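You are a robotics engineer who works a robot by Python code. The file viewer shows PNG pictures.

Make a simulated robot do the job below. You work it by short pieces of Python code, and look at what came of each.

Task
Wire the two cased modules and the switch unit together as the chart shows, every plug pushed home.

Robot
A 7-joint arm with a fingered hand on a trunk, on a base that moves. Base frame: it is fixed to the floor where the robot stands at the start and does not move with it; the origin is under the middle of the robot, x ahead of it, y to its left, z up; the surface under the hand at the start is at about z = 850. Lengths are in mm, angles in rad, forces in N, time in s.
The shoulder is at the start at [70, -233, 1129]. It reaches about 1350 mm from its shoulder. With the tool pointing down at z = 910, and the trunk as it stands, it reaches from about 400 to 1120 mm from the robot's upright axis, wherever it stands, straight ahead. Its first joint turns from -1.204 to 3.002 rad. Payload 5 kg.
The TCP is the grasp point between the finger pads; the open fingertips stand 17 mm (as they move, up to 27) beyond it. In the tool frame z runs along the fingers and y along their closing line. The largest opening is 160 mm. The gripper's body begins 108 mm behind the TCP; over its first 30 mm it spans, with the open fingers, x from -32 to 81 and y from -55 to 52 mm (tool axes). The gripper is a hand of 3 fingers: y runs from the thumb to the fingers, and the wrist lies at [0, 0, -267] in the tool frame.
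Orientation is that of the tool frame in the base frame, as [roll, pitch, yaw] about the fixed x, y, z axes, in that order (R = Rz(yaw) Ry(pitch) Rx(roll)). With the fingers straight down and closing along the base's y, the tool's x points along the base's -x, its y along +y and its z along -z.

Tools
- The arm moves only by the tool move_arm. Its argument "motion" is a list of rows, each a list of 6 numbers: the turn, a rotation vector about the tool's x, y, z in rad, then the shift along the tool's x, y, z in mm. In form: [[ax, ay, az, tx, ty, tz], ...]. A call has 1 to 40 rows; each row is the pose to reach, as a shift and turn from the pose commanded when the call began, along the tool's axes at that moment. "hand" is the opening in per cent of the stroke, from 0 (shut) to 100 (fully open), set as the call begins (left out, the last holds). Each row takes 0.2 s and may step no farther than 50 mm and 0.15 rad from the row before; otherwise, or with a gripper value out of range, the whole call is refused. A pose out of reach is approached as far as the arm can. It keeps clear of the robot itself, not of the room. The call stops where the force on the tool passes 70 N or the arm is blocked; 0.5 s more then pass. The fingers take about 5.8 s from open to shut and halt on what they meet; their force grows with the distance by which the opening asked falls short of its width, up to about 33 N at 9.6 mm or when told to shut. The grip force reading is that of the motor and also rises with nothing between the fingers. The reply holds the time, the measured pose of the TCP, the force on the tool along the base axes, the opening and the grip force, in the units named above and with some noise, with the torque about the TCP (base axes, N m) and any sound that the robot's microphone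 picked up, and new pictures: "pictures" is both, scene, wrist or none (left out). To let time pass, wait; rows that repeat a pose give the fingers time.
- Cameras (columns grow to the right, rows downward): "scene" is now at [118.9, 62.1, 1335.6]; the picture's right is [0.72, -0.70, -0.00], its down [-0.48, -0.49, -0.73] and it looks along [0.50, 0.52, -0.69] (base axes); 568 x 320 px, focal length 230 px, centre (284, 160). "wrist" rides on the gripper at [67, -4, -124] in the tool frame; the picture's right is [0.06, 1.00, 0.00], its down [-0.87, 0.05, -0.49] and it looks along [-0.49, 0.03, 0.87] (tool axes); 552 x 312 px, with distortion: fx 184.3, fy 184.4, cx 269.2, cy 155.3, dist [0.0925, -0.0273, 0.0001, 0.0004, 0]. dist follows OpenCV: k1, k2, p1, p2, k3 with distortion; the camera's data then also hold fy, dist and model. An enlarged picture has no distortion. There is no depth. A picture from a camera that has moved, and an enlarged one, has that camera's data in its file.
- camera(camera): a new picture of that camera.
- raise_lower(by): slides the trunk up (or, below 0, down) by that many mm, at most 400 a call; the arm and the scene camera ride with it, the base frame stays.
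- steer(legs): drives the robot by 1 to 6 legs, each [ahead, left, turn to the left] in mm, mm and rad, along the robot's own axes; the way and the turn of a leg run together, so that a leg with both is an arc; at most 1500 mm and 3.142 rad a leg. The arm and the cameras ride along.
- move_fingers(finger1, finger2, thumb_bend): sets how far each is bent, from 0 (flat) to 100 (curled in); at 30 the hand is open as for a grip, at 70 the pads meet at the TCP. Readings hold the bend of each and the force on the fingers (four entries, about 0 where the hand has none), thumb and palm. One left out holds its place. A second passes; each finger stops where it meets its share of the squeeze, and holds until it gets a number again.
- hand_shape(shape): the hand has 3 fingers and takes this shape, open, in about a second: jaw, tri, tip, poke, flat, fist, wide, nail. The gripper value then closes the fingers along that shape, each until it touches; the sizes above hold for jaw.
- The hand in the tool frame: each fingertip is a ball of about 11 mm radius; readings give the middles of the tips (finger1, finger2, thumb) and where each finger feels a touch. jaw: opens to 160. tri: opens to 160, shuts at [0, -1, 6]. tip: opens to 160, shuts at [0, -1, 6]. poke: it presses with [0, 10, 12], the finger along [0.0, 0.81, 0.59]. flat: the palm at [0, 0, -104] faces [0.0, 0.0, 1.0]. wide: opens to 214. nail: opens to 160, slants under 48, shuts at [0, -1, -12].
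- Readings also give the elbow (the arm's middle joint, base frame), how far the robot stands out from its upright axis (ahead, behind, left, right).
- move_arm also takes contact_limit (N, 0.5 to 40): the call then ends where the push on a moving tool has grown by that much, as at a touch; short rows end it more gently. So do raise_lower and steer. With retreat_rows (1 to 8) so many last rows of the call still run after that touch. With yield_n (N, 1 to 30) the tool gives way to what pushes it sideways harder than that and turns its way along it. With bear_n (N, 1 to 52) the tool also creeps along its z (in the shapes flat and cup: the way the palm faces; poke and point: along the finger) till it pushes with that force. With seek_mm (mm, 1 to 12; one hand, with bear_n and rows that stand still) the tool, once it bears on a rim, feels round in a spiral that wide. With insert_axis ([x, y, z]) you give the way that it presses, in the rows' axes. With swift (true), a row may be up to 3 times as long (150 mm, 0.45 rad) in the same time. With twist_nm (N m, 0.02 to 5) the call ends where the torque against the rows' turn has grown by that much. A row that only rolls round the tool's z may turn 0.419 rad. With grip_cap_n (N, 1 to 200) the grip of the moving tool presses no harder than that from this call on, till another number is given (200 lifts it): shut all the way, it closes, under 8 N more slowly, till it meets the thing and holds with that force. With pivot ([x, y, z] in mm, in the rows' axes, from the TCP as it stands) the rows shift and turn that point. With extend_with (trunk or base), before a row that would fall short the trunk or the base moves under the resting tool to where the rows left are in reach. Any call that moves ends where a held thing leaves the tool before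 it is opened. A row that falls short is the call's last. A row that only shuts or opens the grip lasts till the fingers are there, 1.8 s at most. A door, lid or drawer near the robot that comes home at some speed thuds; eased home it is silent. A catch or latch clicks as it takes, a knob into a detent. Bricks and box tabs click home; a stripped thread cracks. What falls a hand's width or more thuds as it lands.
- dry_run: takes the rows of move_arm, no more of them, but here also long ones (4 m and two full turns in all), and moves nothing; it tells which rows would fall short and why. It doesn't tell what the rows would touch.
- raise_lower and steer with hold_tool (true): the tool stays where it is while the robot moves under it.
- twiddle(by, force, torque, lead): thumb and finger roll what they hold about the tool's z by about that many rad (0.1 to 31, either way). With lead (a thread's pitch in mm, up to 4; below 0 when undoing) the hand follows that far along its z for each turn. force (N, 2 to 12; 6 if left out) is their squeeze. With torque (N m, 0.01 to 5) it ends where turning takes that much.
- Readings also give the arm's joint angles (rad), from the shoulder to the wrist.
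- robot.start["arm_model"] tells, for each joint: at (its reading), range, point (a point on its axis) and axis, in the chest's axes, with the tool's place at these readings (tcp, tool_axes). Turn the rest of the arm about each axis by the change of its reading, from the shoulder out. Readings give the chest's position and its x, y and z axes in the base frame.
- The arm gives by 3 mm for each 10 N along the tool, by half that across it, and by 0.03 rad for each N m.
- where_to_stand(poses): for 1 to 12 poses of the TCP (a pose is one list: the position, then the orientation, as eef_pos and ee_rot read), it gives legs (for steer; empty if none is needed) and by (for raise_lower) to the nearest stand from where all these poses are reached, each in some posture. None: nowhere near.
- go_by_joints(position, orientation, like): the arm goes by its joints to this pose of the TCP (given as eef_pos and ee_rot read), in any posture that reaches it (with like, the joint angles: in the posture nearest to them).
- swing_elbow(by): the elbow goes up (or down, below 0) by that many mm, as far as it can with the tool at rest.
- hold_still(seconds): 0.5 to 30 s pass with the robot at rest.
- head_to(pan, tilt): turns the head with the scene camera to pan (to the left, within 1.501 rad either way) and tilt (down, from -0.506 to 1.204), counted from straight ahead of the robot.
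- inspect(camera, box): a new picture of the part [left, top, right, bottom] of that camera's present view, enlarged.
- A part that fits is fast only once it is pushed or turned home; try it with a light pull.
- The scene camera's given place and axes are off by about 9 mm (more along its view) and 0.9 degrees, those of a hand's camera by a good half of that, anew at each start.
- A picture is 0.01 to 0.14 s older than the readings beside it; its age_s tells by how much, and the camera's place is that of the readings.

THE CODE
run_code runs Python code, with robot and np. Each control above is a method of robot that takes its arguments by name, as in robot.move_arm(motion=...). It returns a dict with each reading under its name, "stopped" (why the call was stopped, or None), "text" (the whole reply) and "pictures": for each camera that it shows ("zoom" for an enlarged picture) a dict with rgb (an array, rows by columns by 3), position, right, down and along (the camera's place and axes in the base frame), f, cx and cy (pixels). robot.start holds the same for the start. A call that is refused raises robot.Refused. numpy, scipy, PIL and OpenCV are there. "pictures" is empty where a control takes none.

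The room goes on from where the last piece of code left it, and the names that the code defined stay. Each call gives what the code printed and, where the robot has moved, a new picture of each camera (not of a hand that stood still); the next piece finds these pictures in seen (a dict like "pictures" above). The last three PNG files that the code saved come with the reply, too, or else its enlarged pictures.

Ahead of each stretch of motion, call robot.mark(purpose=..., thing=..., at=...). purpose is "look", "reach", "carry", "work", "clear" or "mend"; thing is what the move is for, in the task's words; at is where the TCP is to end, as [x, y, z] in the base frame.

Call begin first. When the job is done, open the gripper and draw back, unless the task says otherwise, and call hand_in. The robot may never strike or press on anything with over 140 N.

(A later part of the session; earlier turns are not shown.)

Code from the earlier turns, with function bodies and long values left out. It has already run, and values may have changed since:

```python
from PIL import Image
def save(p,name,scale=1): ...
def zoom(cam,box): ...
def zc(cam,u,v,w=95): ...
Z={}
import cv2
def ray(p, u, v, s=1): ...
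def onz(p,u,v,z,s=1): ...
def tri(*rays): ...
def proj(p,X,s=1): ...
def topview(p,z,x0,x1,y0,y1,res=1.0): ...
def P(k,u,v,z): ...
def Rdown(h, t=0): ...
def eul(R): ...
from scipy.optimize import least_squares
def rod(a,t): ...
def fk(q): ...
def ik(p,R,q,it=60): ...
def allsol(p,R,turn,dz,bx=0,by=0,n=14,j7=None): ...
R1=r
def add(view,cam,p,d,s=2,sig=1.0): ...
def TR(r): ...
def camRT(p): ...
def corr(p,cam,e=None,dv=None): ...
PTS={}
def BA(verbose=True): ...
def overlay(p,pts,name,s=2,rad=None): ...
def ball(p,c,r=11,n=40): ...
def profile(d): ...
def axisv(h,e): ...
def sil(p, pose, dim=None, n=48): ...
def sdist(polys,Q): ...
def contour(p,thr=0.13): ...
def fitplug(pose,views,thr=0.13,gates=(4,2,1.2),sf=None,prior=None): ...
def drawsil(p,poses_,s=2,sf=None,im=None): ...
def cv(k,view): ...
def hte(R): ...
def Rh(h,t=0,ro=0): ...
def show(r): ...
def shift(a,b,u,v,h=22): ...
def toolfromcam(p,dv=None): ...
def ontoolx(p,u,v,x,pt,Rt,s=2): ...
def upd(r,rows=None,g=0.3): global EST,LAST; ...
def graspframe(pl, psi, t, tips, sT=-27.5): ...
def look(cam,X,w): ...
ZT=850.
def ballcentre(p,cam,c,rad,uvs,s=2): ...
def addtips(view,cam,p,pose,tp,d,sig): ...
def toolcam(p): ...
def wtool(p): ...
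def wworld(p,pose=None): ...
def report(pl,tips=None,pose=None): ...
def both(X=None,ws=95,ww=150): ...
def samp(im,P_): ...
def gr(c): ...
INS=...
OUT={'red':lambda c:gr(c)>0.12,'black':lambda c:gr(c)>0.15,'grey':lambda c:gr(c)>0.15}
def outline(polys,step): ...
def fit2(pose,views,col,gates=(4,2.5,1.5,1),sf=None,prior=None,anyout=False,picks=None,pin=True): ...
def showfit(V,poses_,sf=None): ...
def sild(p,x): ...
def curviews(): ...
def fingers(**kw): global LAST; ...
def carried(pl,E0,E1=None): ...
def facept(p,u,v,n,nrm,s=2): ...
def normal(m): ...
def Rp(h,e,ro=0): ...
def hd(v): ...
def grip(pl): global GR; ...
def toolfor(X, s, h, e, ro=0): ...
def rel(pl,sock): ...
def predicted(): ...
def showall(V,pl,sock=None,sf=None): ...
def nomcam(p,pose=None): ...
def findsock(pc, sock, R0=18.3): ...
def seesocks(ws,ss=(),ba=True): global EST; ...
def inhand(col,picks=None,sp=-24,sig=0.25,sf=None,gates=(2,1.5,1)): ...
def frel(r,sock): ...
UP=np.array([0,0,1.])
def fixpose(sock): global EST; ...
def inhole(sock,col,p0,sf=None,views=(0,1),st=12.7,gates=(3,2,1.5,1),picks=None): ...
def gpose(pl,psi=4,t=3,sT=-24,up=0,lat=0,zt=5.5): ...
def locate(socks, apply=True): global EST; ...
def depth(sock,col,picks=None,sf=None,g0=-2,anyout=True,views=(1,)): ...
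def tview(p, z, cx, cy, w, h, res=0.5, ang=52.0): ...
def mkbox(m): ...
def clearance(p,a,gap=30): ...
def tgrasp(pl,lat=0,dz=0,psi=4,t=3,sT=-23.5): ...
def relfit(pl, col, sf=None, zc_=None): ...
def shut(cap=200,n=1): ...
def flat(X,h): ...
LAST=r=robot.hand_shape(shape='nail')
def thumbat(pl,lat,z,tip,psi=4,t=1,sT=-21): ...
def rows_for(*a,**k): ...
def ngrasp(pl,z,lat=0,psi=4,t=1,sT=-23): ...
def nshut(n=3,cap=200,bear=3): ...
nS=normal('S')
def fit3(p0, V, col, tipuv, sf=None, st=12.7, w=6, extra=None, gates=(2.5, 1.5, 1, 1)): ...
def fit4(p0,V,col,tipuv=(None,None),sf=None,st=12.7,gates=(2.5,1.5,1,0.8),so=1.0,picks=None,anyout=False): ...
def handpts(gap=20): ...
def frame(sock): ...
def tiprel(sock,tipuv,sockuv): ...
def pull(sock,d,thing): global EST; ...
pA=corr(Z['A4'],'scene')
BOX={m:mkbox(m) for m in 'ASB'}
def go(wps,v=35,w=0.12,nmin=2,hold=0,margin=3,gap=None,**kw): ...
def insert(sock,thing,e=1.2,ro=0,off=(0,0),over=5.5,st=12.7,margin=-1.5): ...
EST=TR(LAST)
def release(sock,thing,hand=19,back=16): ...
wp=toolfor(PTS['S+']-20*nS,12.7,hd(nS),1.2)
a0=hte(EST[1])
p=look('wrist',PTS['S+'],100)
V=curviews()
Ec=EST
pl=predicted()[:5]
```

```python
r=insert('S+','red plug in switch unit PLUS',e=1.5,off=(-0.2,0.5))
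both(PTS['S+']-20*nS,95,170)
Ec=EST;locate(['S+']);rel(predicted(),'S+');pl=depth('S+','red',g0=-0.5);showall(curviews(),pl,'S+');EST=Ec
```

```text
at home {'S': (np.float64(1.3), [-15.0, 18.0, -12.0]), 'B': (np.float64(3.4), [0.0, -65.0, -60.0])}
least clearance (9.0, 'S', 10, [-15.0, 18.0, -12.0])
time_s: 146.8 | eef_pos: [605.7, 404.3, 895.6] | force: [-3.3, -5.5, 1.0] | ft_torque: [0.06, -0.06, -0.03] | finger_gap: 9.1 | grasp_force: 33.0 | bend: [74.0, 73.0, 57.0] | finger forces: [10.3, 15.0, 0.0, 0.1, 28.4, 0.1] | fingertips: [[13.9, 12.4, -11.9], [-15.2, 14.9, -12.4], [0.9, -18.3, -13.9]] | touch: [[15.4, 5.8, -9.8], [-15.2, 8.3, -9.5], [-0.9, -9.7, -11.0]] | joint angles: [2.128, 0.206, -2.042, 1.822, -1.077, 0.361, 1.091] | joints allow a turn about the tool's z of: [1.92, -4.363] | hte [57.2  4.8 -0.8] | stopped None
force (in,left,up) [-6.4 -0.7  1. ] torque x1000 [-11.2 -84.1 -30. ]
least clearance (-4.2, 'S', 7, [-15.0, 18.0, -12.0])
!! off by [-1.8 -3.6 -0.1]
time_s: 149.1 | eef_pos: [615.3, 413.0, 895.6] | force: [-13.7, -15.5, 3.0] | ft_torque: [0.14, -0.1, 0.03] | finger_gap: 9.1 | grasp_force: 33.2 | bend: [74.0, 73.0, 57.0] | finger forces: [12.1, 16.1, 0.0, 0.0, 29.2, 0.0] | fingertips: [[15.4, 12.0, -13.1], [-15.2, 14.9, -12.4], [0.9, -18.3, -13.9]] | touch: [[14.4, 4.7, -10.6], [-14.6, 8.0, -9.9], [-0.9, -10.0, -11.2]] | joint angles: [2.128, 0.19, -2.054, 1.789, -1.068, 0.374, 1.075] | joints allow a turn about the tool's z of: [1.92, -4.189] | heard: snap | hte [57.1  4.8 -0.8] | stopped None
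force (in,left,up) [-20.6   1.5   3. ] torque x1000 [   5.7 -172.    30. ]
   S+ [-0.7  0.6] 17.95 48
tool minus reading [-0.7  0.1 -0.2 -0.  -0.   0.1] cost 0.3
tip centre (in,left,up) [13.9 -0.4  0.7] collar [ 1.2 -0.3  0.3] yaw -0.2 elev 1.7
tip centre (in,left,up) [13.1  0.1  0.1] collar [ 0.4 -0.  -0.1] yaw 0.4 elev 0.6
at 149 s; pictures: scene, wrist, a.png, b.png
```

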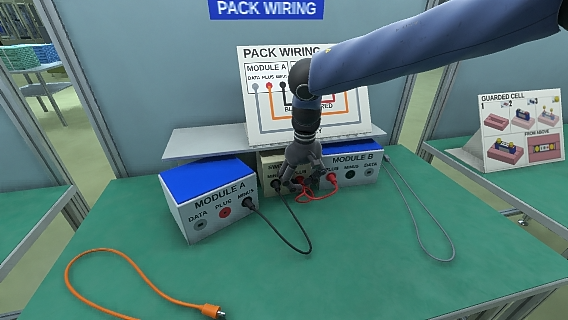

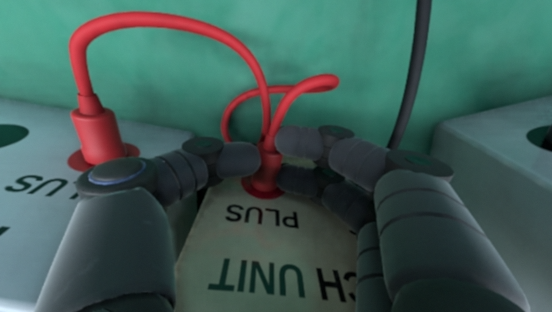

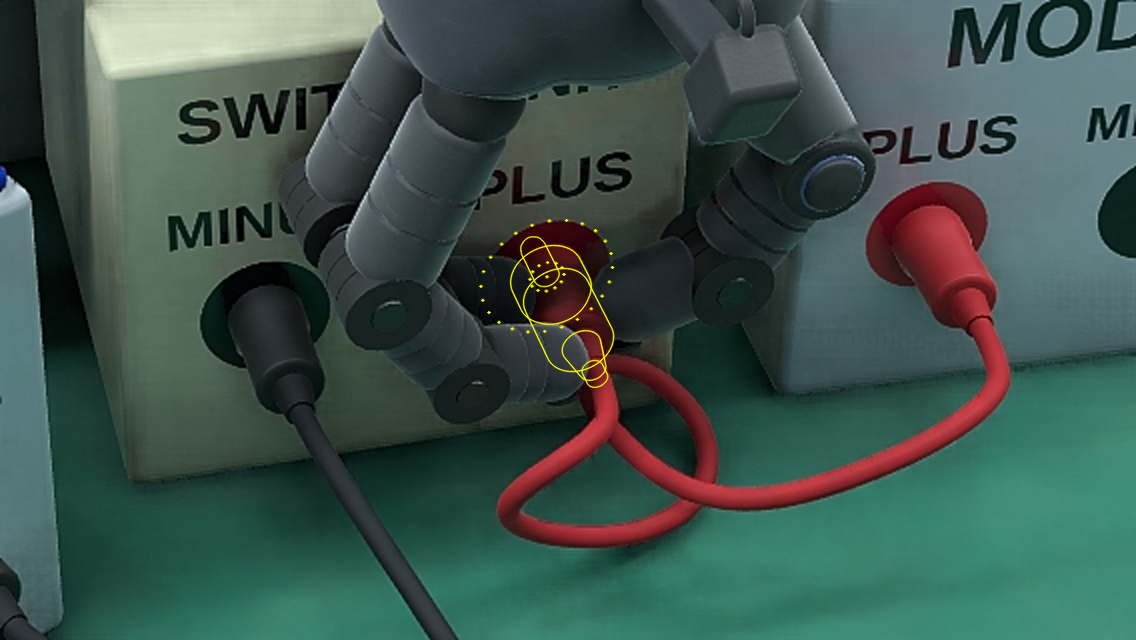

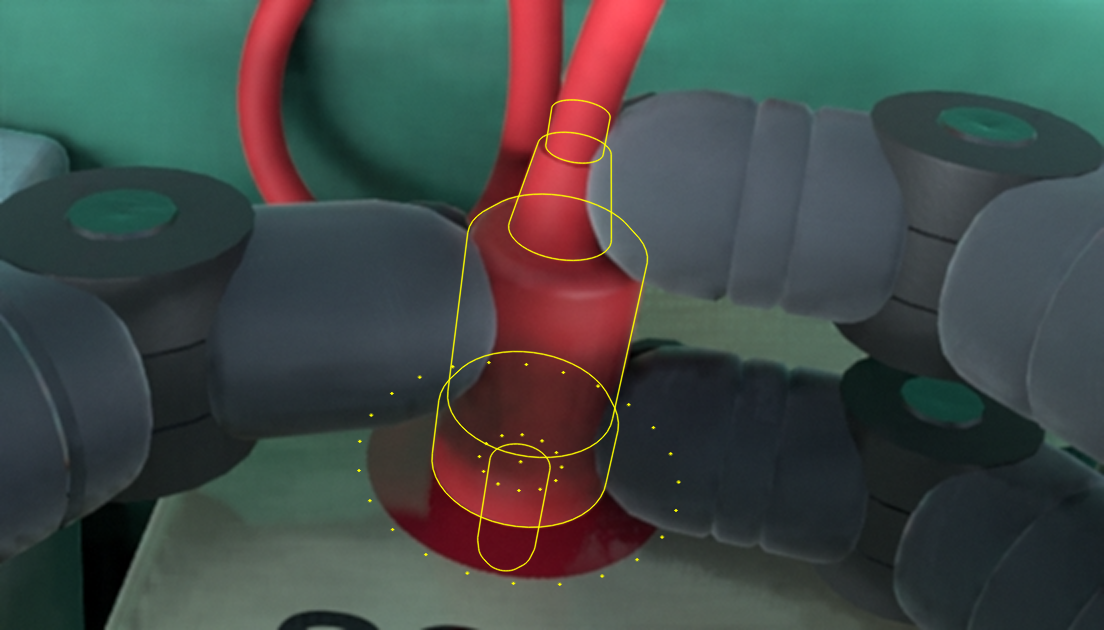

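```python
r=pull('S+',7.6,'the red plug in switch unit PLUS')
locate(['S+']);rel(predicted(),'S+');EST=TR(LAST)
assert (predicted()[:3]-PTS['S+'])@nS>-2.5
release('S+','red plug in switch unit PLUS')
sg=cv('sg','s1');wg=cv('wg','w1')
SH=tri(ray(sg,592,8,2),ray(wg,510,341,2));print('shelf top corner',SH,'bottom',tri(ray(sg,586,42,2),ray(wg,517,311,2)))
print('B top right',tri(ray(sg,556,207,2),ray(wg,579,40,2)))
for n,a,b in [('relief end',(584,302),(429,309)),('rear top right',(592,266),(415,358)),('rear top left',(553,270),(466,343))]:print(n,tri(ray(sg,*a,2),ray(wg,*b,2)))
print('chart corner',onz(wg,757,348,SH[0][2]+5,2),'shelf side',onz(wg,682,629,SH[0][2],2))
print('g2 relief',onz(wg,559,288,861,2),'tip',onz(wg,481,459,861,2))
print('table back right',tri(ray(sg,760,132,2),ray(cv('w3','w0'),484,571,2)))
Z['sg2']=zc('scene',388,160,60);save(Z['sg2'],'a.png',2)
im=Image.fromarray(np.asarray(Z['wg']['rgb']).astype(np.uint8)).crop((180,130,330,245)).resize((1050,805),Image.BICUBIC);im.save('b.png')
```

```text
time_s: 150.0 | eef_pos: [613.6, 412.2, 896.6] | force: [3.7, 4.8, 0.3] | ft_torque: [-0.09, 0.07, 0.03] | finger_gap: 9.0 | grasp_force: 33.0 | bend: [74.0, 73.0, 57.0] | finger forces: [10.4, 14.2, 0.0, 0.1, 28.4, 0.0] | fingertips: [[15.4, 12.0, -13.1], [-15.2, 14.9, -12.4], [0.9, -18.3, -13.9]] | touch: [[15.2, 4.3, -10.9], [-15.1, 7.4, -9.5], [-1.7, -9.6, -9.2]] | joint angles: [2.129, 0.195, -2.051, 1.798, -1.07, 0.37, 1.079] | joints allow a turn about the tool's z of: [1.92, -4.189] | hte [57.2  4.7 -0.7] | stopped None
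force (in,left,up) [ 6.1 -0.   0.3] torque x1000 [  0.9 114.   30. ]
   S+ [0.  0.5] 18.06 48
tool minus reading [-0.1 -0.2 -0.2 -0.   0.  -0. ] cost 0.0
tip centre (in,left,up) [12.3 -0.1  1.6] collar [-0.4 -0.1  1.3] yaw -0.1 elev 1.6
least 2.1
time_s: 153.3 | eef_pos: [603.1, 398.1, 929.1] | force: [0.5, -0.2, -0.5] | ft_torque: [0.0, 0.02, 0.01] | finger_gap: 31.7 | grasp_force: 0.0 | bend: [68.0, 67.0, 53.0] | finger forces: [0.0, 0.0, 0.1, 0.0, 0.0, 0.1] | fingertips: [[14.7, 25.6, -11.9], [-15.2, 26.4, -12.0], [-0.2, -27.9, -12.7]] | joint angles: [2.168, 0.22, -2.019, 1.833, -1.098, 0.4, 1.091] | joints allow a turn about the tool's z of: [1.92, -4.363] | hte [57.   4.7 -0.8] | stopped None
shelf top corner (array([ 902.2,  262.9, 1026. ]), [0.1, 0.1]) bottom (array([ 903.2,  262.6, 1014.9]), [0.2, 0.2])
B top right (array([853.8, 247.5, 986.9]), [0.2, 0.2])
relief end (array([1038. ,  272.3,  859.6]), [0.3, 0.3])
rear top right (array([1050.2,  275.4,  867.6]), [0.3, 0.3])
rear top left (array([1036.2,  285.1,  868.9]), [0.2, 0.2])
chart corner [ 873.1  305.4 1031. ] shelf side [ 955.   332.1 1026. ]
g2 relief [1009.6  301.   861. ] tip [1081.   310.6  861. ]
table back right (array([1234.5,  265.5,  848. ]), [1.6, 1.6])
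at 153 s; pictures: scene, wrist, a.png, b.png
```

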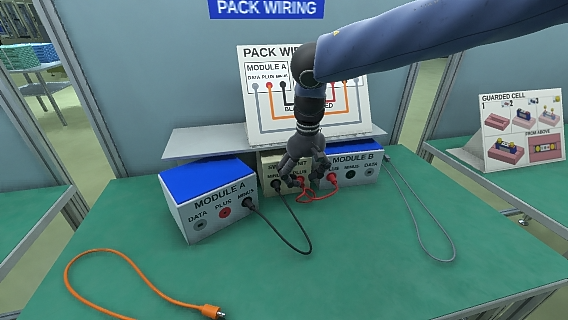

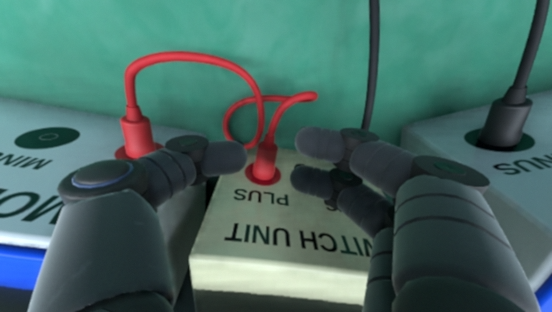

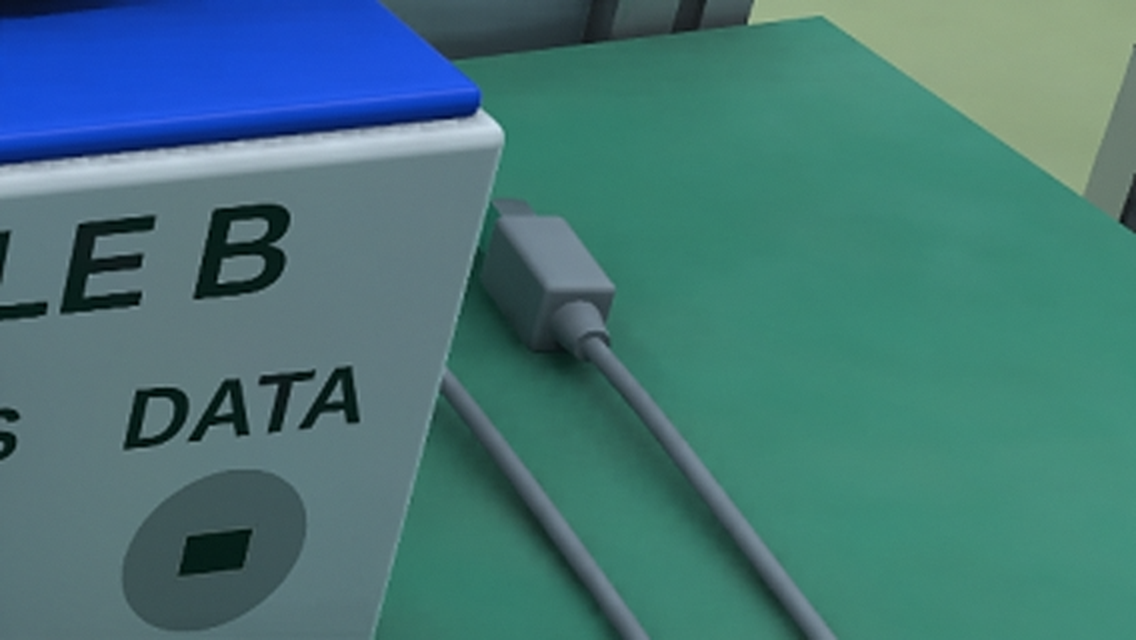

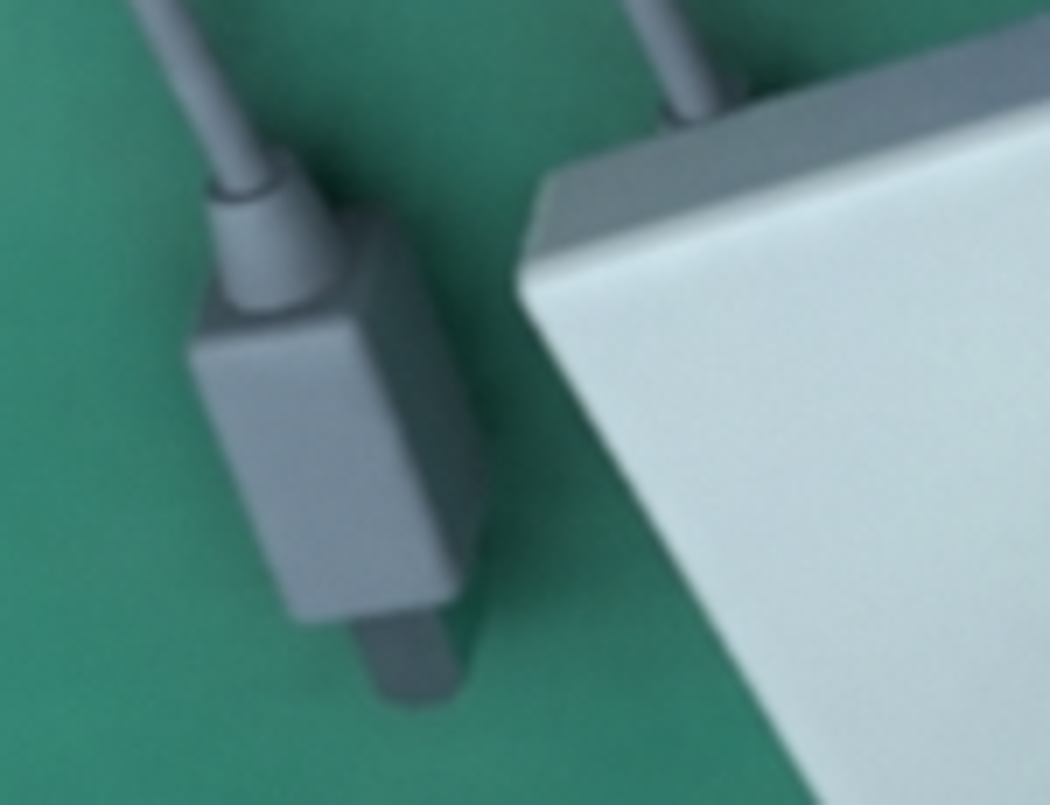

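```python
print('A depth',(onz(pA,80,272,850,2)-onz(pA,283,636,850,2))@frame('A'))
nT=axisv(52.6,0);lT=np.array([-nT[1],nT[0],0]);FT=np.stack([nT,lT,UP],1)
def tbox(i0,i1,l0,l1,z0,z1): return FT@np.array([(i0+i1)/2,(l0+l1)/2,(z0+z1)/2]),FT,np.array([i1-i0,l1-l0,z1-z0])/2.
BOX['shelf']=tbox(756,962,-558,190,1014,1027);BOX['chart']=tbox(772,962,-510,-40,1027,1310);BOX['wall']=tbox(958,1100,-900,500,700,2000)
_hp=handpts
def handpts(gap=20):
    if gap>55:
        g=(gap-30)/2;S=[]
        def chain(x,c):
            for a,b in zip(c[:-1],c[1:]):
                for t in np.linspace(0,1,5):q=np.array(a)*(1-t)+np.array(b)*t;S.append([x,q[0],q[1],q[2]])
        for x in(-15,15):chain(x,[(25.5+g,5.8,10),(44+.7*g,-12,11),(57+.3*g,-52.5,12),(32,-112,12.5)])
        chain(0,[(-27-g,5,12),(-37.5-.8*g,-16.5,14),(-60-.5*g,-52.5,17),(-35,-112,17)])
        S=np.vstack([S,_hp(20)[-17:]])
    else:S=_hp(gap)
    return np.vstack([S,[[-50,y,z,14] for y in(-10,10) for z in(-150,-170,-190)]])
GD=np.array([16,5.0,3.4,9.5,9.5,32,5.4,3.7,9.7])
def silg(p,x,gd=None):
    Lp,wp_,hp,wb,hb,Lb,r1,r2,Ls=GD if gd is None else gd;R=Rp(*x[3:6]);t=np.linspace(0,2*np.pi,32,endpoint=False)
    def bx(s0,s1,w,h,c):
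        return np.array([q for s,sg in((s0,1),(s1,-1)) for a in(-1,1) for b in(-1,1) for q in([s,a*(w-c),b*(h-c)],[s+sg*c,a*w,b*(h-c)],[s+sg*c,a*(w-c),b*h])])
    ci=lambda s,r_:np.stack([np.full(32,s),r_*np.cos(t),r_*np.sin(t)],1)
    out=[]
    for Q in [bx(-1,Lp,wp_,hp,0.6),bx(-Lb,0,wb,hb,0.8),np.vstack([ci(-Lb,r1),ci(-Lb-Ls,r2)]),np.vstack([ci(-Lb-Ls,2.1),ci(-Lb-Ls-4,2.1)])]:
        uv=proj(p,x[:3]+Q@R.T);h=cv2.convexHull(uv.astype(np.float32),returnPoints=False)[:,0];out.append(uv[h])
    return out
p=corr(Z['sg2'],'scene');e_=onz(p,593,346,859.5,2)
INS['grey']=lambda c:(gr(c)<0.2);OUT['grey']=lambda c:gr(c)>0.2
onflat=lambda x:np.repeat([(x[2]-16*np.sin(np.radians(x[4]))-859.6)/0.5,x[4]/3,x[5]/3],40)
gR,e=fit2(np.r_[e_+41.7*axisv(42,0),42,0,0],[p],'grey',sf=silg,pin=False,prior=onflat);print(gR,e);showfit([p],[gR],silg)
def fingat(pl,lat,z,tip=(0,46.5,6),psi=0,t=3,sT=-18): return thumbat(pl,lat,z,tip,psi,t,sT)
w=fingat(gR,20,905);print(w,clearance(*w,gap=72))
path=[(np.array([660,290,960.]),[52,4,0]),(np.array([800,165,965.]),[46,3,0]),(np.array([960,170,950.]),[42,3,0]),w]
rows=rows_for(path+[fingat(gR,-12,866)],v=30,start=EST);print(len(rows),robot.dry_run(motion=rows)['text'])
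gL=np.r_[np.array([1009.6,301,859.6])+41.7*axisv(46,0),46,0,0];print(clearance(*ngrasp(gL,850,t=6),gap=30))
```

```text
A depth [169.3   1.2   0. ]
[1049.4  283.2  859.5   38.7   -0.4   -0.1] 0.01
(array([1051.6,  251.1,  911. ]), array([38.7,  3. ,  0. ])) {}
30 every row is in reach
fingertips at the last pose, as now bent (base frame): [[1044.0, 237.0, 882.0], [1067.0, 256.0, 883.0], [1089.0, 205.0, 883.0]]
{'B': (np.float64(7.9), [15.0, 66.0, -62.0]), 'shelf': (np.float64(14.1), [-15.0, 32.0, -147.0]), 'chart': (np.float64(52.7), [0.0, 0.0, -267.0]), 'wall': (np.float64(38.5), [-50.0, 10.0, -150.0])}
at 153 s; pictures: scene, wrist, a.png
```

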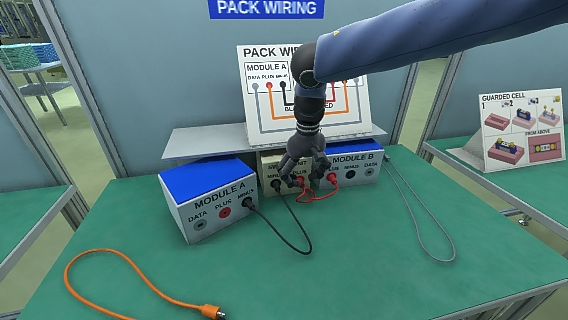

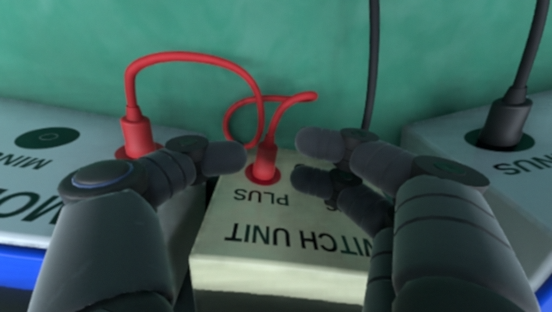

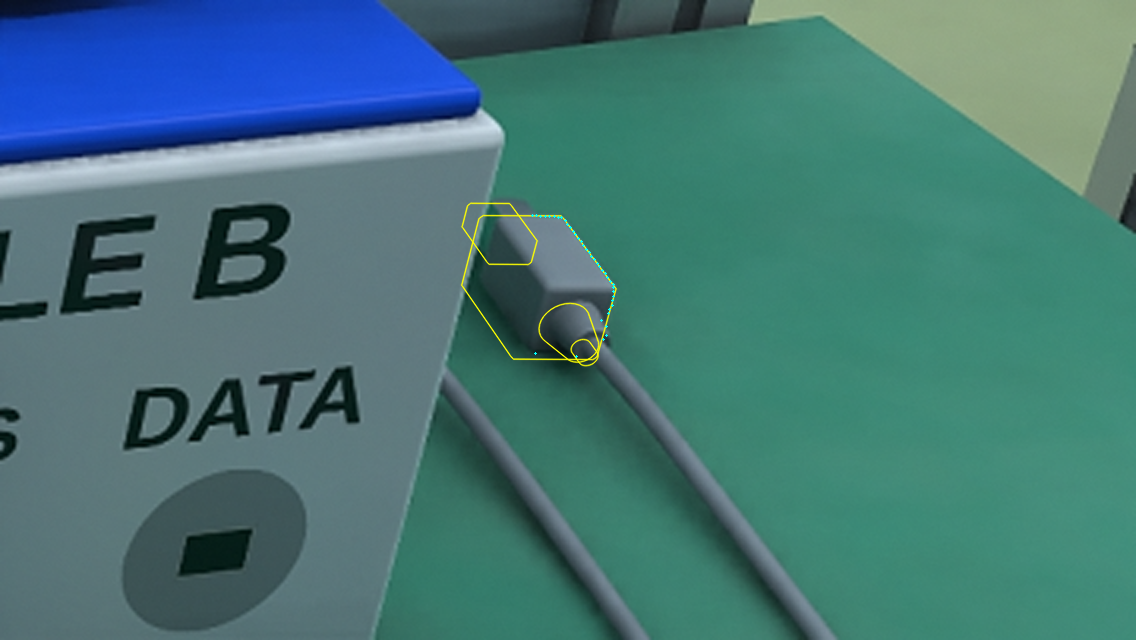

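```python
def mkbox(m):
    n=normal(m);l=np.array([-n[1],n[0],0]);c={'A':PTS['A+'],'S':(PTS['S-']+PTS['S+'])/2,'B':PTS['B-']}[m].copy();c[2]=ZT+71
    return c+85*n,np.stack([n,l,UP],1),np.array([85,80 if m=='S' else 110,71.])
for m in 'ASB':BOX[m]=mkbox(m)
robot.mark(purpose='reach',thing='grey lead, first plug',at=w[0].tolist())
r=go(path,v=30,hand=45,gap=72,margin=8)
both(gR[:3]-18*axisv(40,0)+15*lT,80,170);V=curviews()
```

```text
least clearance (15.8, 'B', 17, [-15.0, 61.0, -32.0])
time_s: 159.4 | eef_pos: [1051.3, 253.5, 909.6] | force: [-0.4, -1.0, 0.6] | ft_torque: [0.03, -0.02, 0.0] | finger_gap: 71.9 | grasp_force: 0.1 | bend: [52.0, 52.0, 52.0] | finger forces: [0.1, 0.1, 0.0, 0.1, 0.0, 0.0] | fingertips: [[14.5, 47.3, 5.9], [-15.3, 47.0, 5.8], [-0.6, -48.2, 5.3]] | joint angles: [1.962, 0.251, -2.346, 0.855, -1.241, 0.7, 0.398] | joints allow a turn about the tool's z of: [2.793, -3.491] | hte [39.1  2.7  0.4] | stopped None
at 159 s; pictures: scene, wrist, a.png, b.png
```

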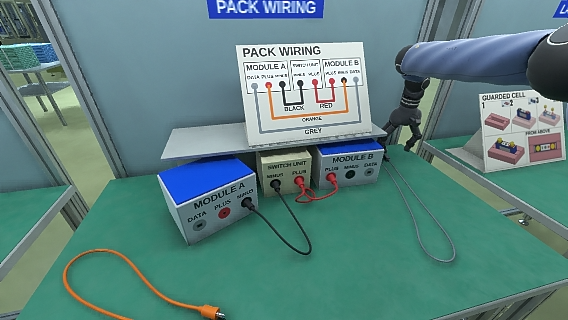

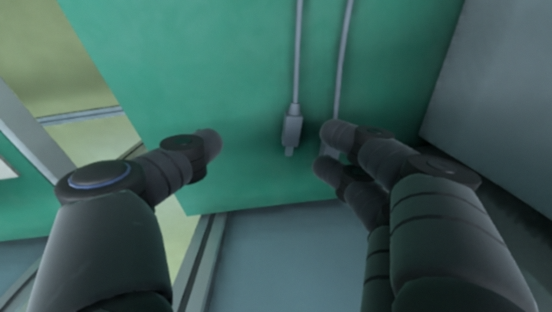

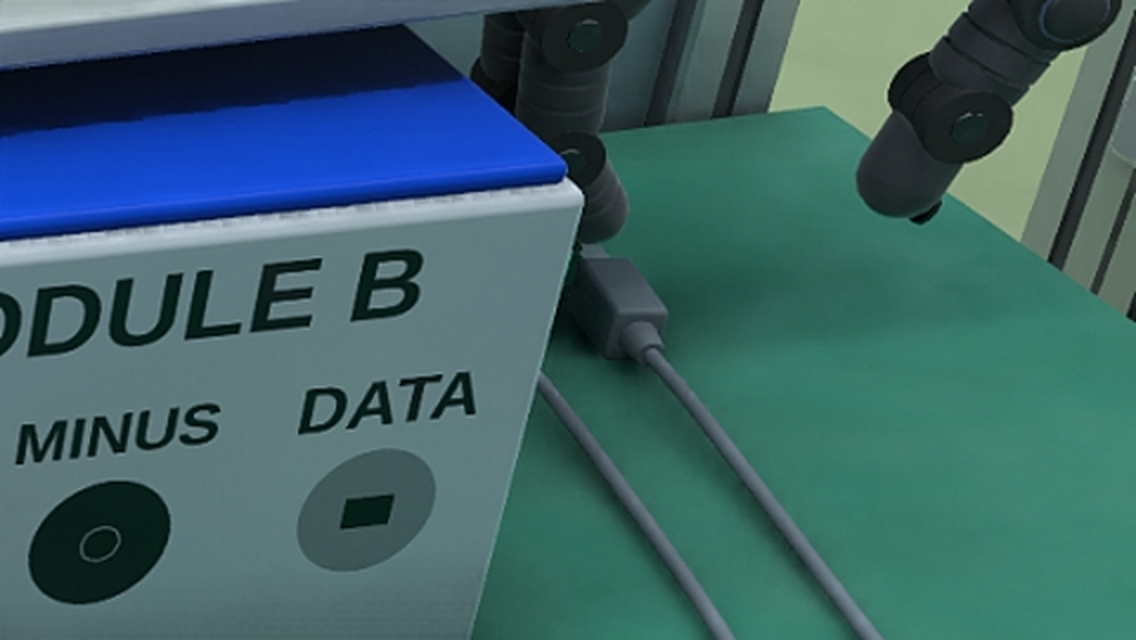

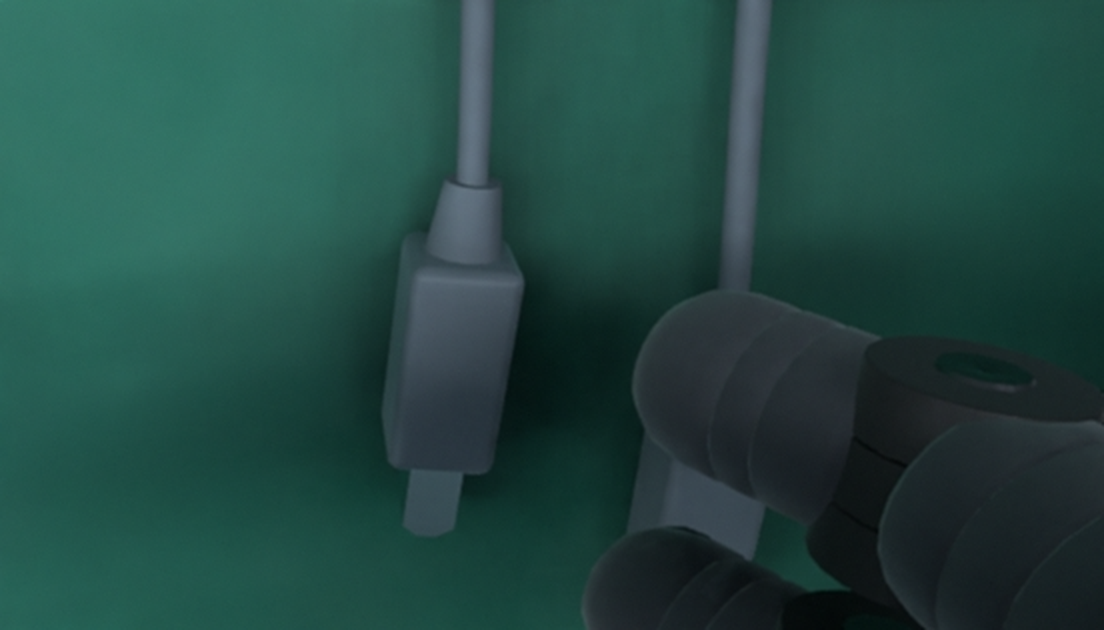

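```python
Z['g1']=look('wrist',gR[:3]-10*axisv(40,0),110);Z['g2']=look('scene',gR[:3]-15*axisv(40,0),50)
def avg(cam,X,w,n=6):
    ps=[look(cam,X,w) for i in range(n)];q=dict(ps[0]);q['rgb']=np.mean([np.asarray(p['rgb'],float) for p in ps],0);return q
def stretch(p,k=2.0):
    q=dict(p);q['rgb']=np.clip((np.asarray(p['rgb'],float)-10)*k,0,255);return q
Z['g1']=avg('wrist',gR[:3]-10*axisv(40,0),110);Z['g2']=avg('scene',gR[:3]-15*axisv(40,0),30)
save(stretch(Z['g1']),'a.png',2);save(stretch(Z['g2'],1.8),'b.png',2)
Z['g3']=zoom('wrist',[270,60,470,230]);save(stretch(Z['g3']),'c.png',2)
```

```text
at 159 s; pictures: a.png, b.png, c.png
```

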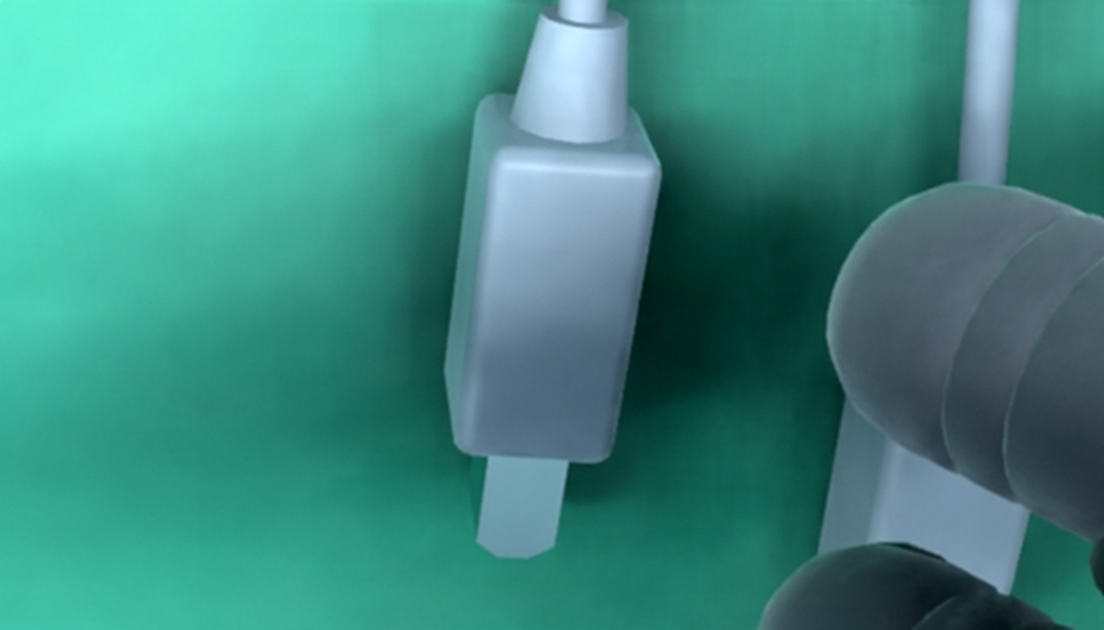

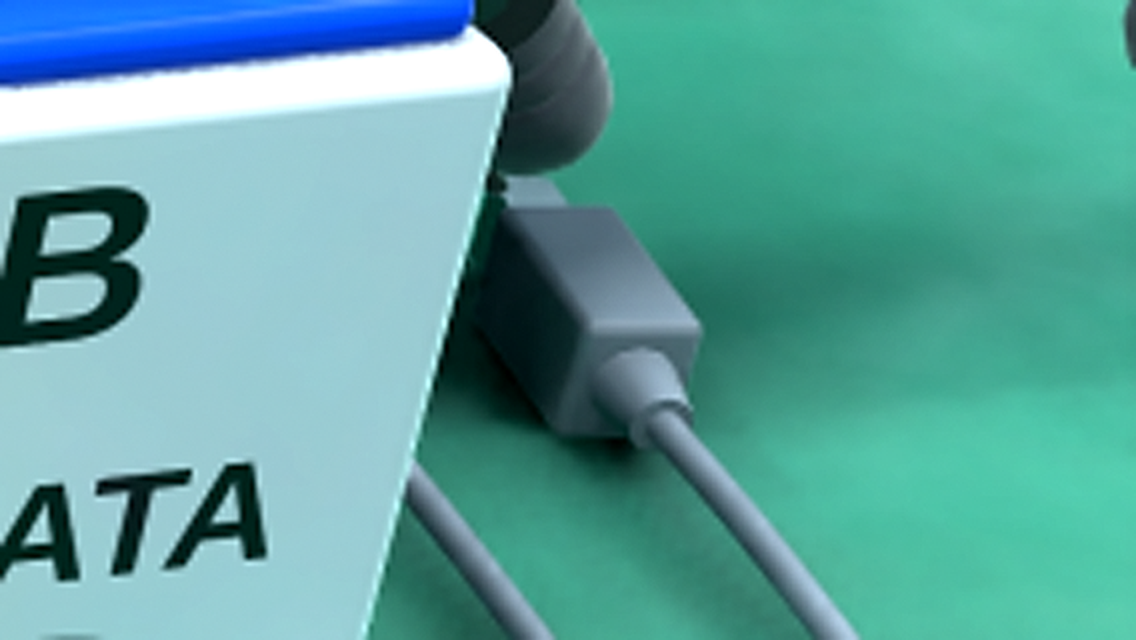

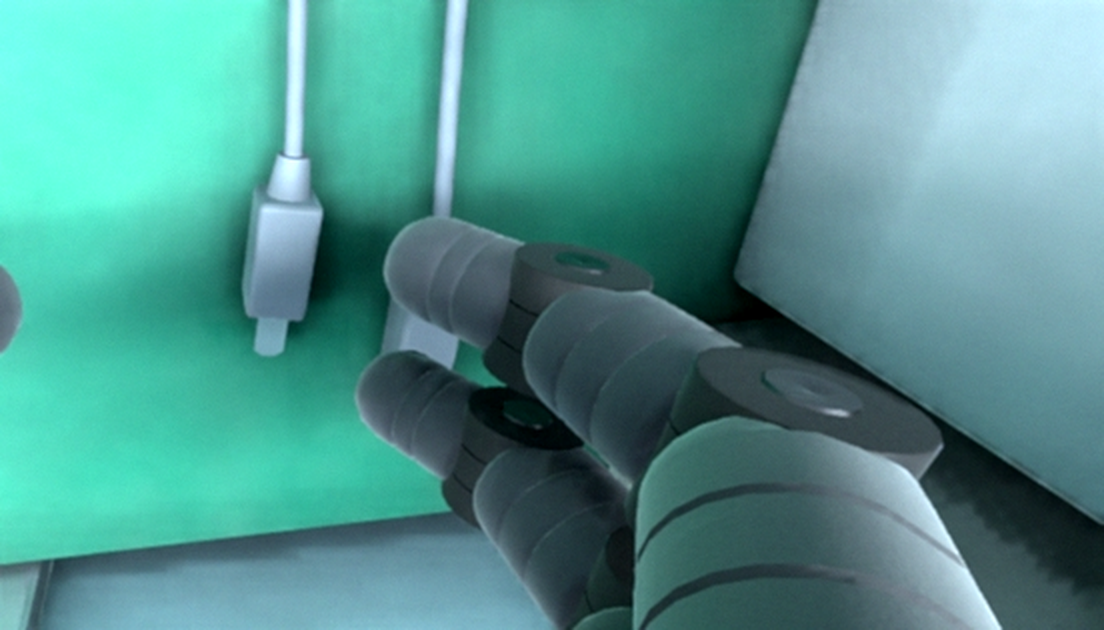

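```python
wv=wworld(Z['g1']);sv=corr(Z['g2'],'scene')
def corners(x,which):
    R=Rp(x[2],0);w_,h_,L=x[3:6];return np.array([np.r_[x[:2],x[6]]+R@[s*L,a*w_/2,b*h_] for s,a,b in which])
ow=[((-1,-1,1),(493,160)),((-1,1,1),(663,168)),((0,1,1),(613,465)),((0,-1,1),(455,456)),((-1,-1,0),(478,92)),((0,-1,0),(443,372))]
os_=[((-1,-1,1),(703,330)),((-1,1,1),(585,331)),((0,-1,1),(613,207)),((0,1,1),(500,207)),((-1,1,0),(557,437))]
def f(x):
    return np.r_[(proj(wv,corners(x,[a for a,b in ow]),2)-[b for a,b in ow]).ravel()/2,(proj(sv,corners(x,[a for a,b in os_])+x[7:10],2)-[b for a,b in os_]).ravel()/2,(x[6]-850)/1,x[7:]/1.5]
s=least_squares(f,np.r_[gR[:2],39,15,18,32,850,0,0,0]);print(s.x,s.cost)
x=s.x;R=Rp(x[2],0)
for hb in (3.7,5.5):
    print(hb,[((onz(wv,u,v,x[6]+x[4]/2+hb,2)-np.r_[x[:2],0])@R)[:2] for u,v in[(478,541),(555,545),(497,557),(530,558)]])
for hb in (3.7,5.5):
    print('low',hb,[((onz(wv,u,v,x[6]+x[4]/2-hb,2)-np.r_[x[:2],0])@R)[:2] for u,v in[(472,460),(470,490)]])
    print('scene top',hb,[((onz(sv,u,v,x[6]+x[9]+x[4]/2+hb,2)-x[7:]-np.r_[x[:2],0])@R)[:2] for u,v in[(547,178),(567,204)]])
for nm,z_,uvs in [('gL top',x[6]+x[4],[(884,445),(868,545),(1028,515),(1011,592)]),('gL bottom',x[6],[(842,402),(819,552)]),('gL cord',x[6]+8,[(993,0),(983,180)])]:
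    print(nm,[((onz(wv,u,v,z_,2)-np.r_[x[:2],0])@R)[:2] for u,v in uvs])
w3=wworld(Z['g3']);print('B side',[(onz(w3,u,v,850,2)-PTS['B-'])@frame('B') for u,v in[(818,0),(735,277)]],'table back',onz(w3,300,530,850,2)@FT)
```

```text
[1052.2  280.6   39.    15.5   17.3   30.8  850.8   -0.1    1.2   -0.8] 14.682612489689367
3.7 [array([12.9, -3.7]), array([12.8,  4.5]), array([14.7, -1.4]), array([14.6,  2.1])]
5.5 [array([11.8, -3.9]), array([11.7,  4.1]), array([13.6, -1.7]), array([13.5,  1.7])]
low 3.7 [array([ 7.3, -4.4]), array([11. , -4.2])]
scene top 3.7 [array([16.3, -5.8]), array([ 9.4, -6. ])]
low 5.5 [array([ 8.3, -4.2]), array([12., -4.])]
scene top 5.5 [array([13.2, -4.3]), array([ 6.3, -4.4])]
gL top [array([-4. , 34.4]), array([ 7.6, 35.4]), array([ 2.9, 50.8]), array([12.2, 51.5])]
gL bottom [array([ 0.1, 35.3]), array([19.1, 36.8])]
gL cord [array([-45.6,  37.3]), array([-28.5,  40.8])]
B side [array([  97.7, -108.6,  -55.4]), array([ 169.6, -108. ,  -55.4])] table back [ 961.2 -665.2  850. ]
at 159 s; pictures: none, as the robot has not moved
```

```python
GD[:]=[14.5,5.7,4.0,9.5,7.8,31.5,5.4,3.8,9.7]
gR=np.r_[1052.5,280.8,859.5,39,0,90]
robot.mark(purpose='work',thing='grey lead: ease the right plug aside',at=fingat(gR,-28,866,sT=-33)[0].tolist())
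r=go([fingat(gR,22,885,sT=-31,t=1)],v=14,gap=72)
r=go([fingat(gR,21,870,sT=-31,t=1),fingat(gR,15,866,sT=-31,t=1),fingat(gR,-28,866,sT=-33,t=1,psi=-4)],v=6,gap=72,contact_limit=5)
dg=axisv(39,0);lg=np.array([-dg[1],dg[0],0])
Z['t1']=look('scene',gR[:3]-15*dg-35*lg,70);Z['t2']=zoom('wrist',[220,90,440,215]);save(stretch(Z['t1'],1.5),'a.png',2);save(stretch(Z['t2'],1.5),'b.png',2)
```

```text
least clearance (99,)
time_s: 160.7 | eef_pos: [1044.7, 243.6, 890.7] | force: [0.3, -0.7, 0.3] | ft_torque: [-0.01, -0.04, -0.01] | finger_gap: 71.9 | grasp_force: 0.0 | bend: [52.0, 52.0, 52.0] | finger forces: [0.0, 0.0, 0.0, 0.1, 0.0, 0.0] | fingertips: [[14.5, 47.3, 5.9], [-15.3, 47.0, 5.8], [-0.6, -48.2, 5.3]] | joint angles: [1.948, 0.26, -2.346, 0.874, -1.251, 0.691, 0.401] | joints allow a turn about the tool's z of: [2.793, -3.491] | hte [38.7  1.   0.1] | stopped None
least clearance (99,)
time_s: 164.2 | eef_pos: [1072.9, 199.9, 871.2] | force: [0.4, -0.4, -0.2] | ft_torque: [0.01, -0.01, 0.01] | finger_gap: 71.9 | grasp_force: 0.0 | bend: [52.0, 52.0, 52.0] | finger forces: [0.0, 0.0, 0.1, 0.0, 0.0, 0.0] | fingertips: [[14.5, 47.3, 5.9], [-15.3, 47.0, 5.8], [-0.6, -48.2, 5.3]] | joint angles: [1.925, 0.288, -2.391, 0.833, -1.229, 0.717, 0.405] | joints allow a turn about the tool's z of: [2.793, -3.491] | hte [35.3  0.7  0.3] | stopped None
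at 164 s; pictures: scene, wrist, a.png, b.png
```

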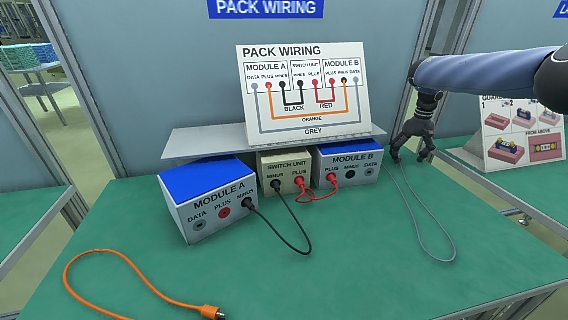

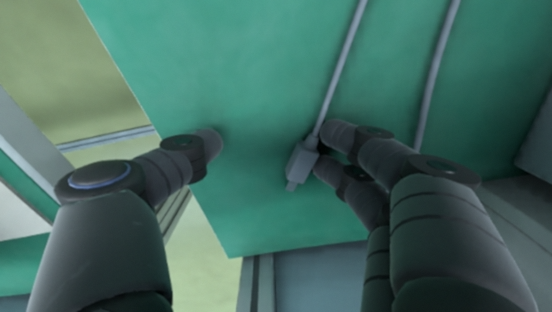

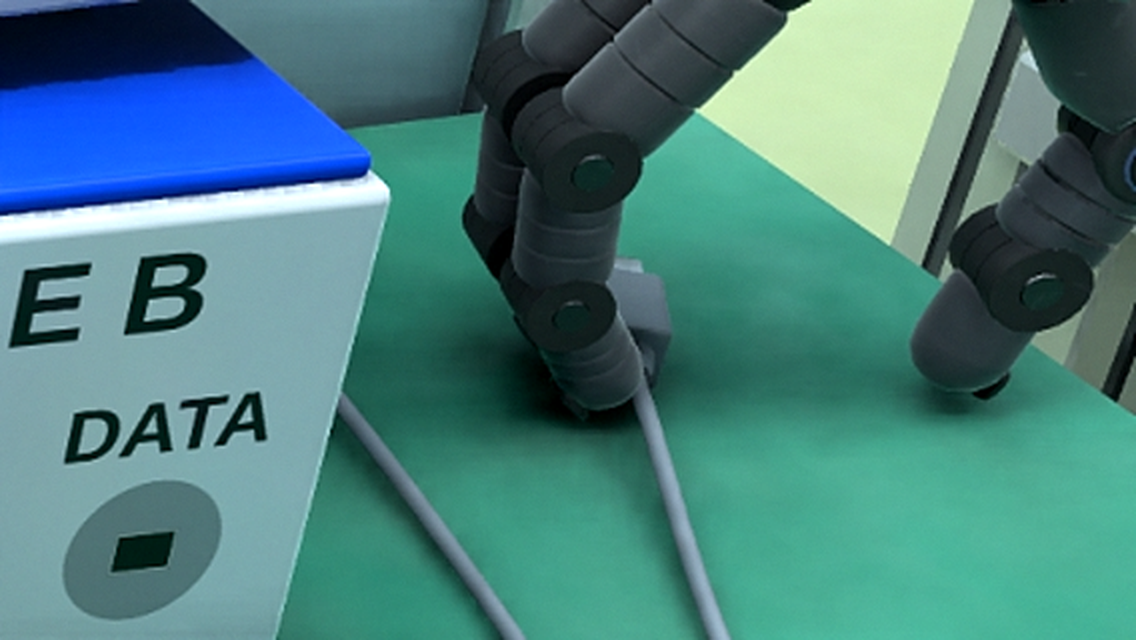

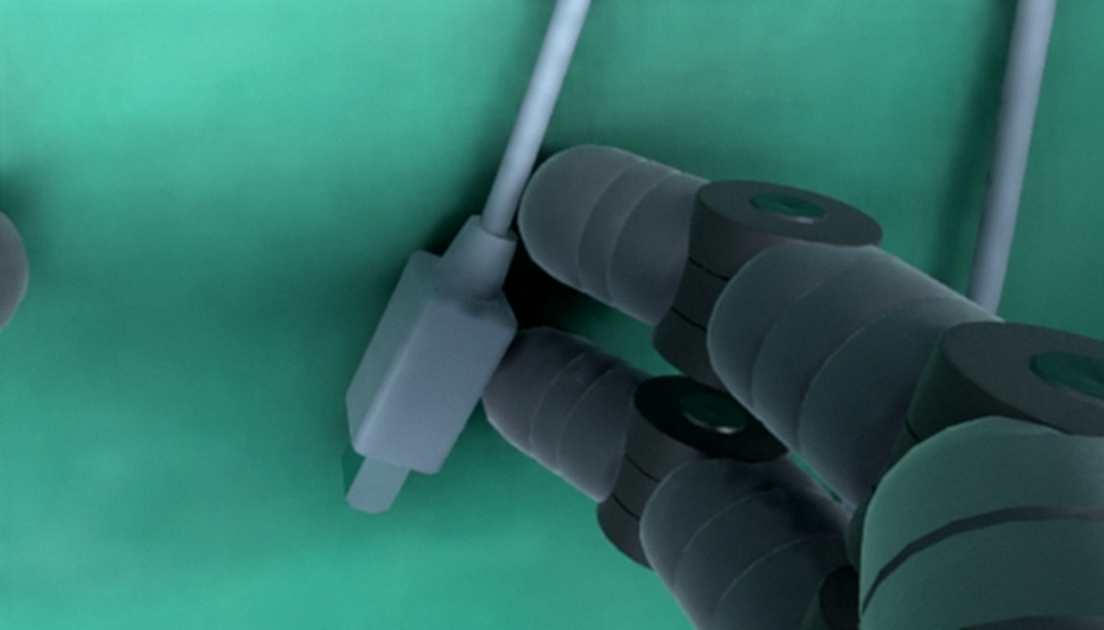

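```python
gR,e=fit2(np.r_[gR[:3]-48*lg-2*dg,24,0,90],[wworld(Z['t2'])],'grey',sf=silg,pin=False,gates=(7,5,3,1.5,1),prior=lambda x:np.repeat([(x[2]-859.6)/0.5,x[4]/3,(x[5]-90)/3],40));print(gR,e)
gL=np.r_[1040.4,328.5,859.5,43.5,0,90]
def tipat(pl,lat,z,tip=(-15.2,47,5.9),s=-15,psi=0,t=-2,ro=-6):
    d=axisv(pl[3],0);l=np.array([-d[1],d[0],0]);R=Rp(pl[3],t,ro)@Rh(psi);X=pl[:3]+s*d+lat*l;X[2]=z
    return X-R@np.array(tip),hte(R)
w=tipat(gL,17,890)
robot.mark(purpose='reach',thing='grey lead, first plug: its top edge',at=tipat(gL,-5,882)[0].tolist())
r=go([(EST[0]+10*lg+16*UP,hte(EST[1])+[2,-1,-3]),w],v=12,gap=72)
Z['t2']=zoom('wrist',[220,90,440,215]);wv=wworld(Z['t2'])
gL,e=fit2(gL,[wv],'grey',sf=silg,pin=False,prior=lambda x:np.repeat([(x[2]-859.6)/0.5,x[4]/3,(x[5]-90)/3],40));print(gL,e);showfit([stretch(wv,1.6)],[gL,gR],silg)
```

```text
[1083.2  237.3  859.6   19.3    0.4   91.5] 0.07
least clearance (24.6, 'wall', 12, [-50.0, 10.0, -190.0])
time_s: 167.8 | eef_pos: [1038.8, 286.6, 900.8] | force: [0.1, 0.1, -0.9] | ft_torque: [0.03, 0.02, -0.02] | finger_gap: 71.9 | grasp_force: 0.0 | bend: [52.0, 52.0, 52.0] | finger forces: [0.1, 0.0, 0.1, 0.1, 0.1, 0.0] | fingertips: [[14.5, 47.3, 5.9], [-15.3, 47.0, 5.8], [-0.6, -48.2, 5.3]] | joint angles: [1.922, 0.077, -2.501, 0.7, -1.316, 0.81, 0.274] | joints allow a turn about the tool's z of: [2.793, -3.316] | hte [43.2 -2.  -5.9] | stopped None
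[1041.2  330.9  859.6   42.5    0.1   89.7] 0.02
at 168 s; pictures: scene, wrist, a.png
```

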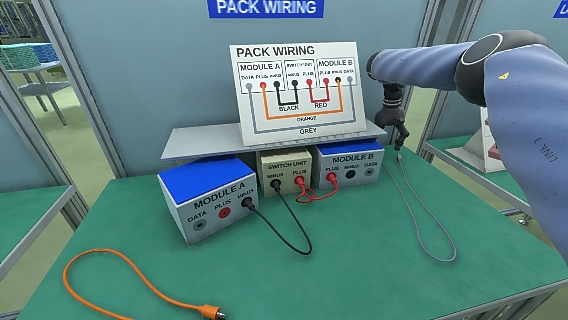

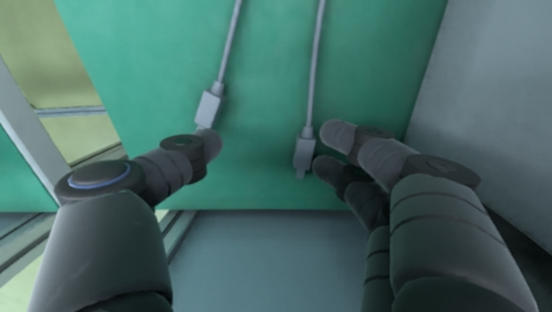

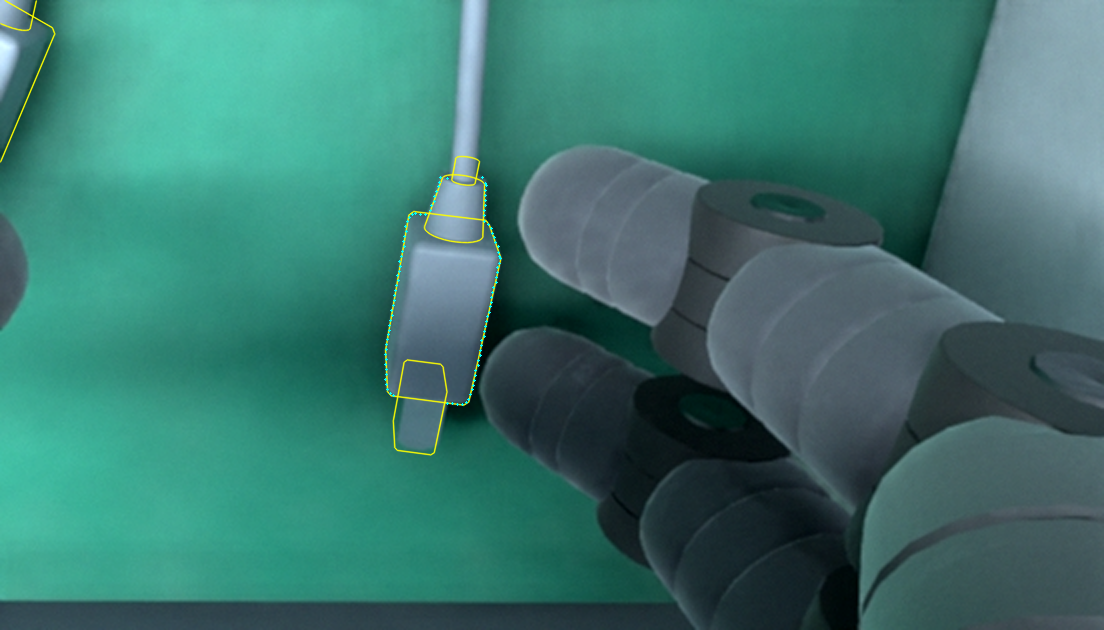

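```python
Z['ch']=zoom('scene',[215,25,445,155]);
def armpts(r):
    q=np.array(r['joint angles']);pp,RR,pts,axs=fk(q);C=np.array(r['chest axes']).T;c=np.array(r['chest position'])
    off=np.array(r['eef_pos'])-(C@pp+c);return pts@C.T+c+off,axs@C.T
ap,ax_=armpts(LAST);print(ap@FT);print(np.round(ax_@FT,2).tolist())
pc=corr(Z['ch'],'scene');overlay(pc,np.vstack([ball(pc,ap[4],50),ball(pc,ap[5],40),ball(pc,ap[6],40)]),'a.png')
Z['ch2']=zoom('scene',[335,35,445,100]);save(Z['ch2'],'b.png',2)
s1=corr(R1['pictures']['scene'],'scene');save(s1,'c.png',2)
```

```text
[[   7.1 -165.4 1122. ]
 [ -29.7 -245.2 1122. ]
 [ 108.2 -323.1 1179.5]
 [ 450.3 -489.4 1285.6]
 [ 867.3 -550.8 1224.1]
 [ 872.  -624.7 1165.9]
 [ 869.1 -630.2 1111.2]]
[[-0.42, -0.91, 0.0], [0.31, -0.14, -0.94], [0.82, -0.46, 0.34], [0.2, 0.79, 0.58], [0.12, -0.61, 0.78], [0.99, 0.11, -0.06], [-0.05, -0.1, -0.99]]
at 168 s; pictures: a.png, b.png, c.png
```

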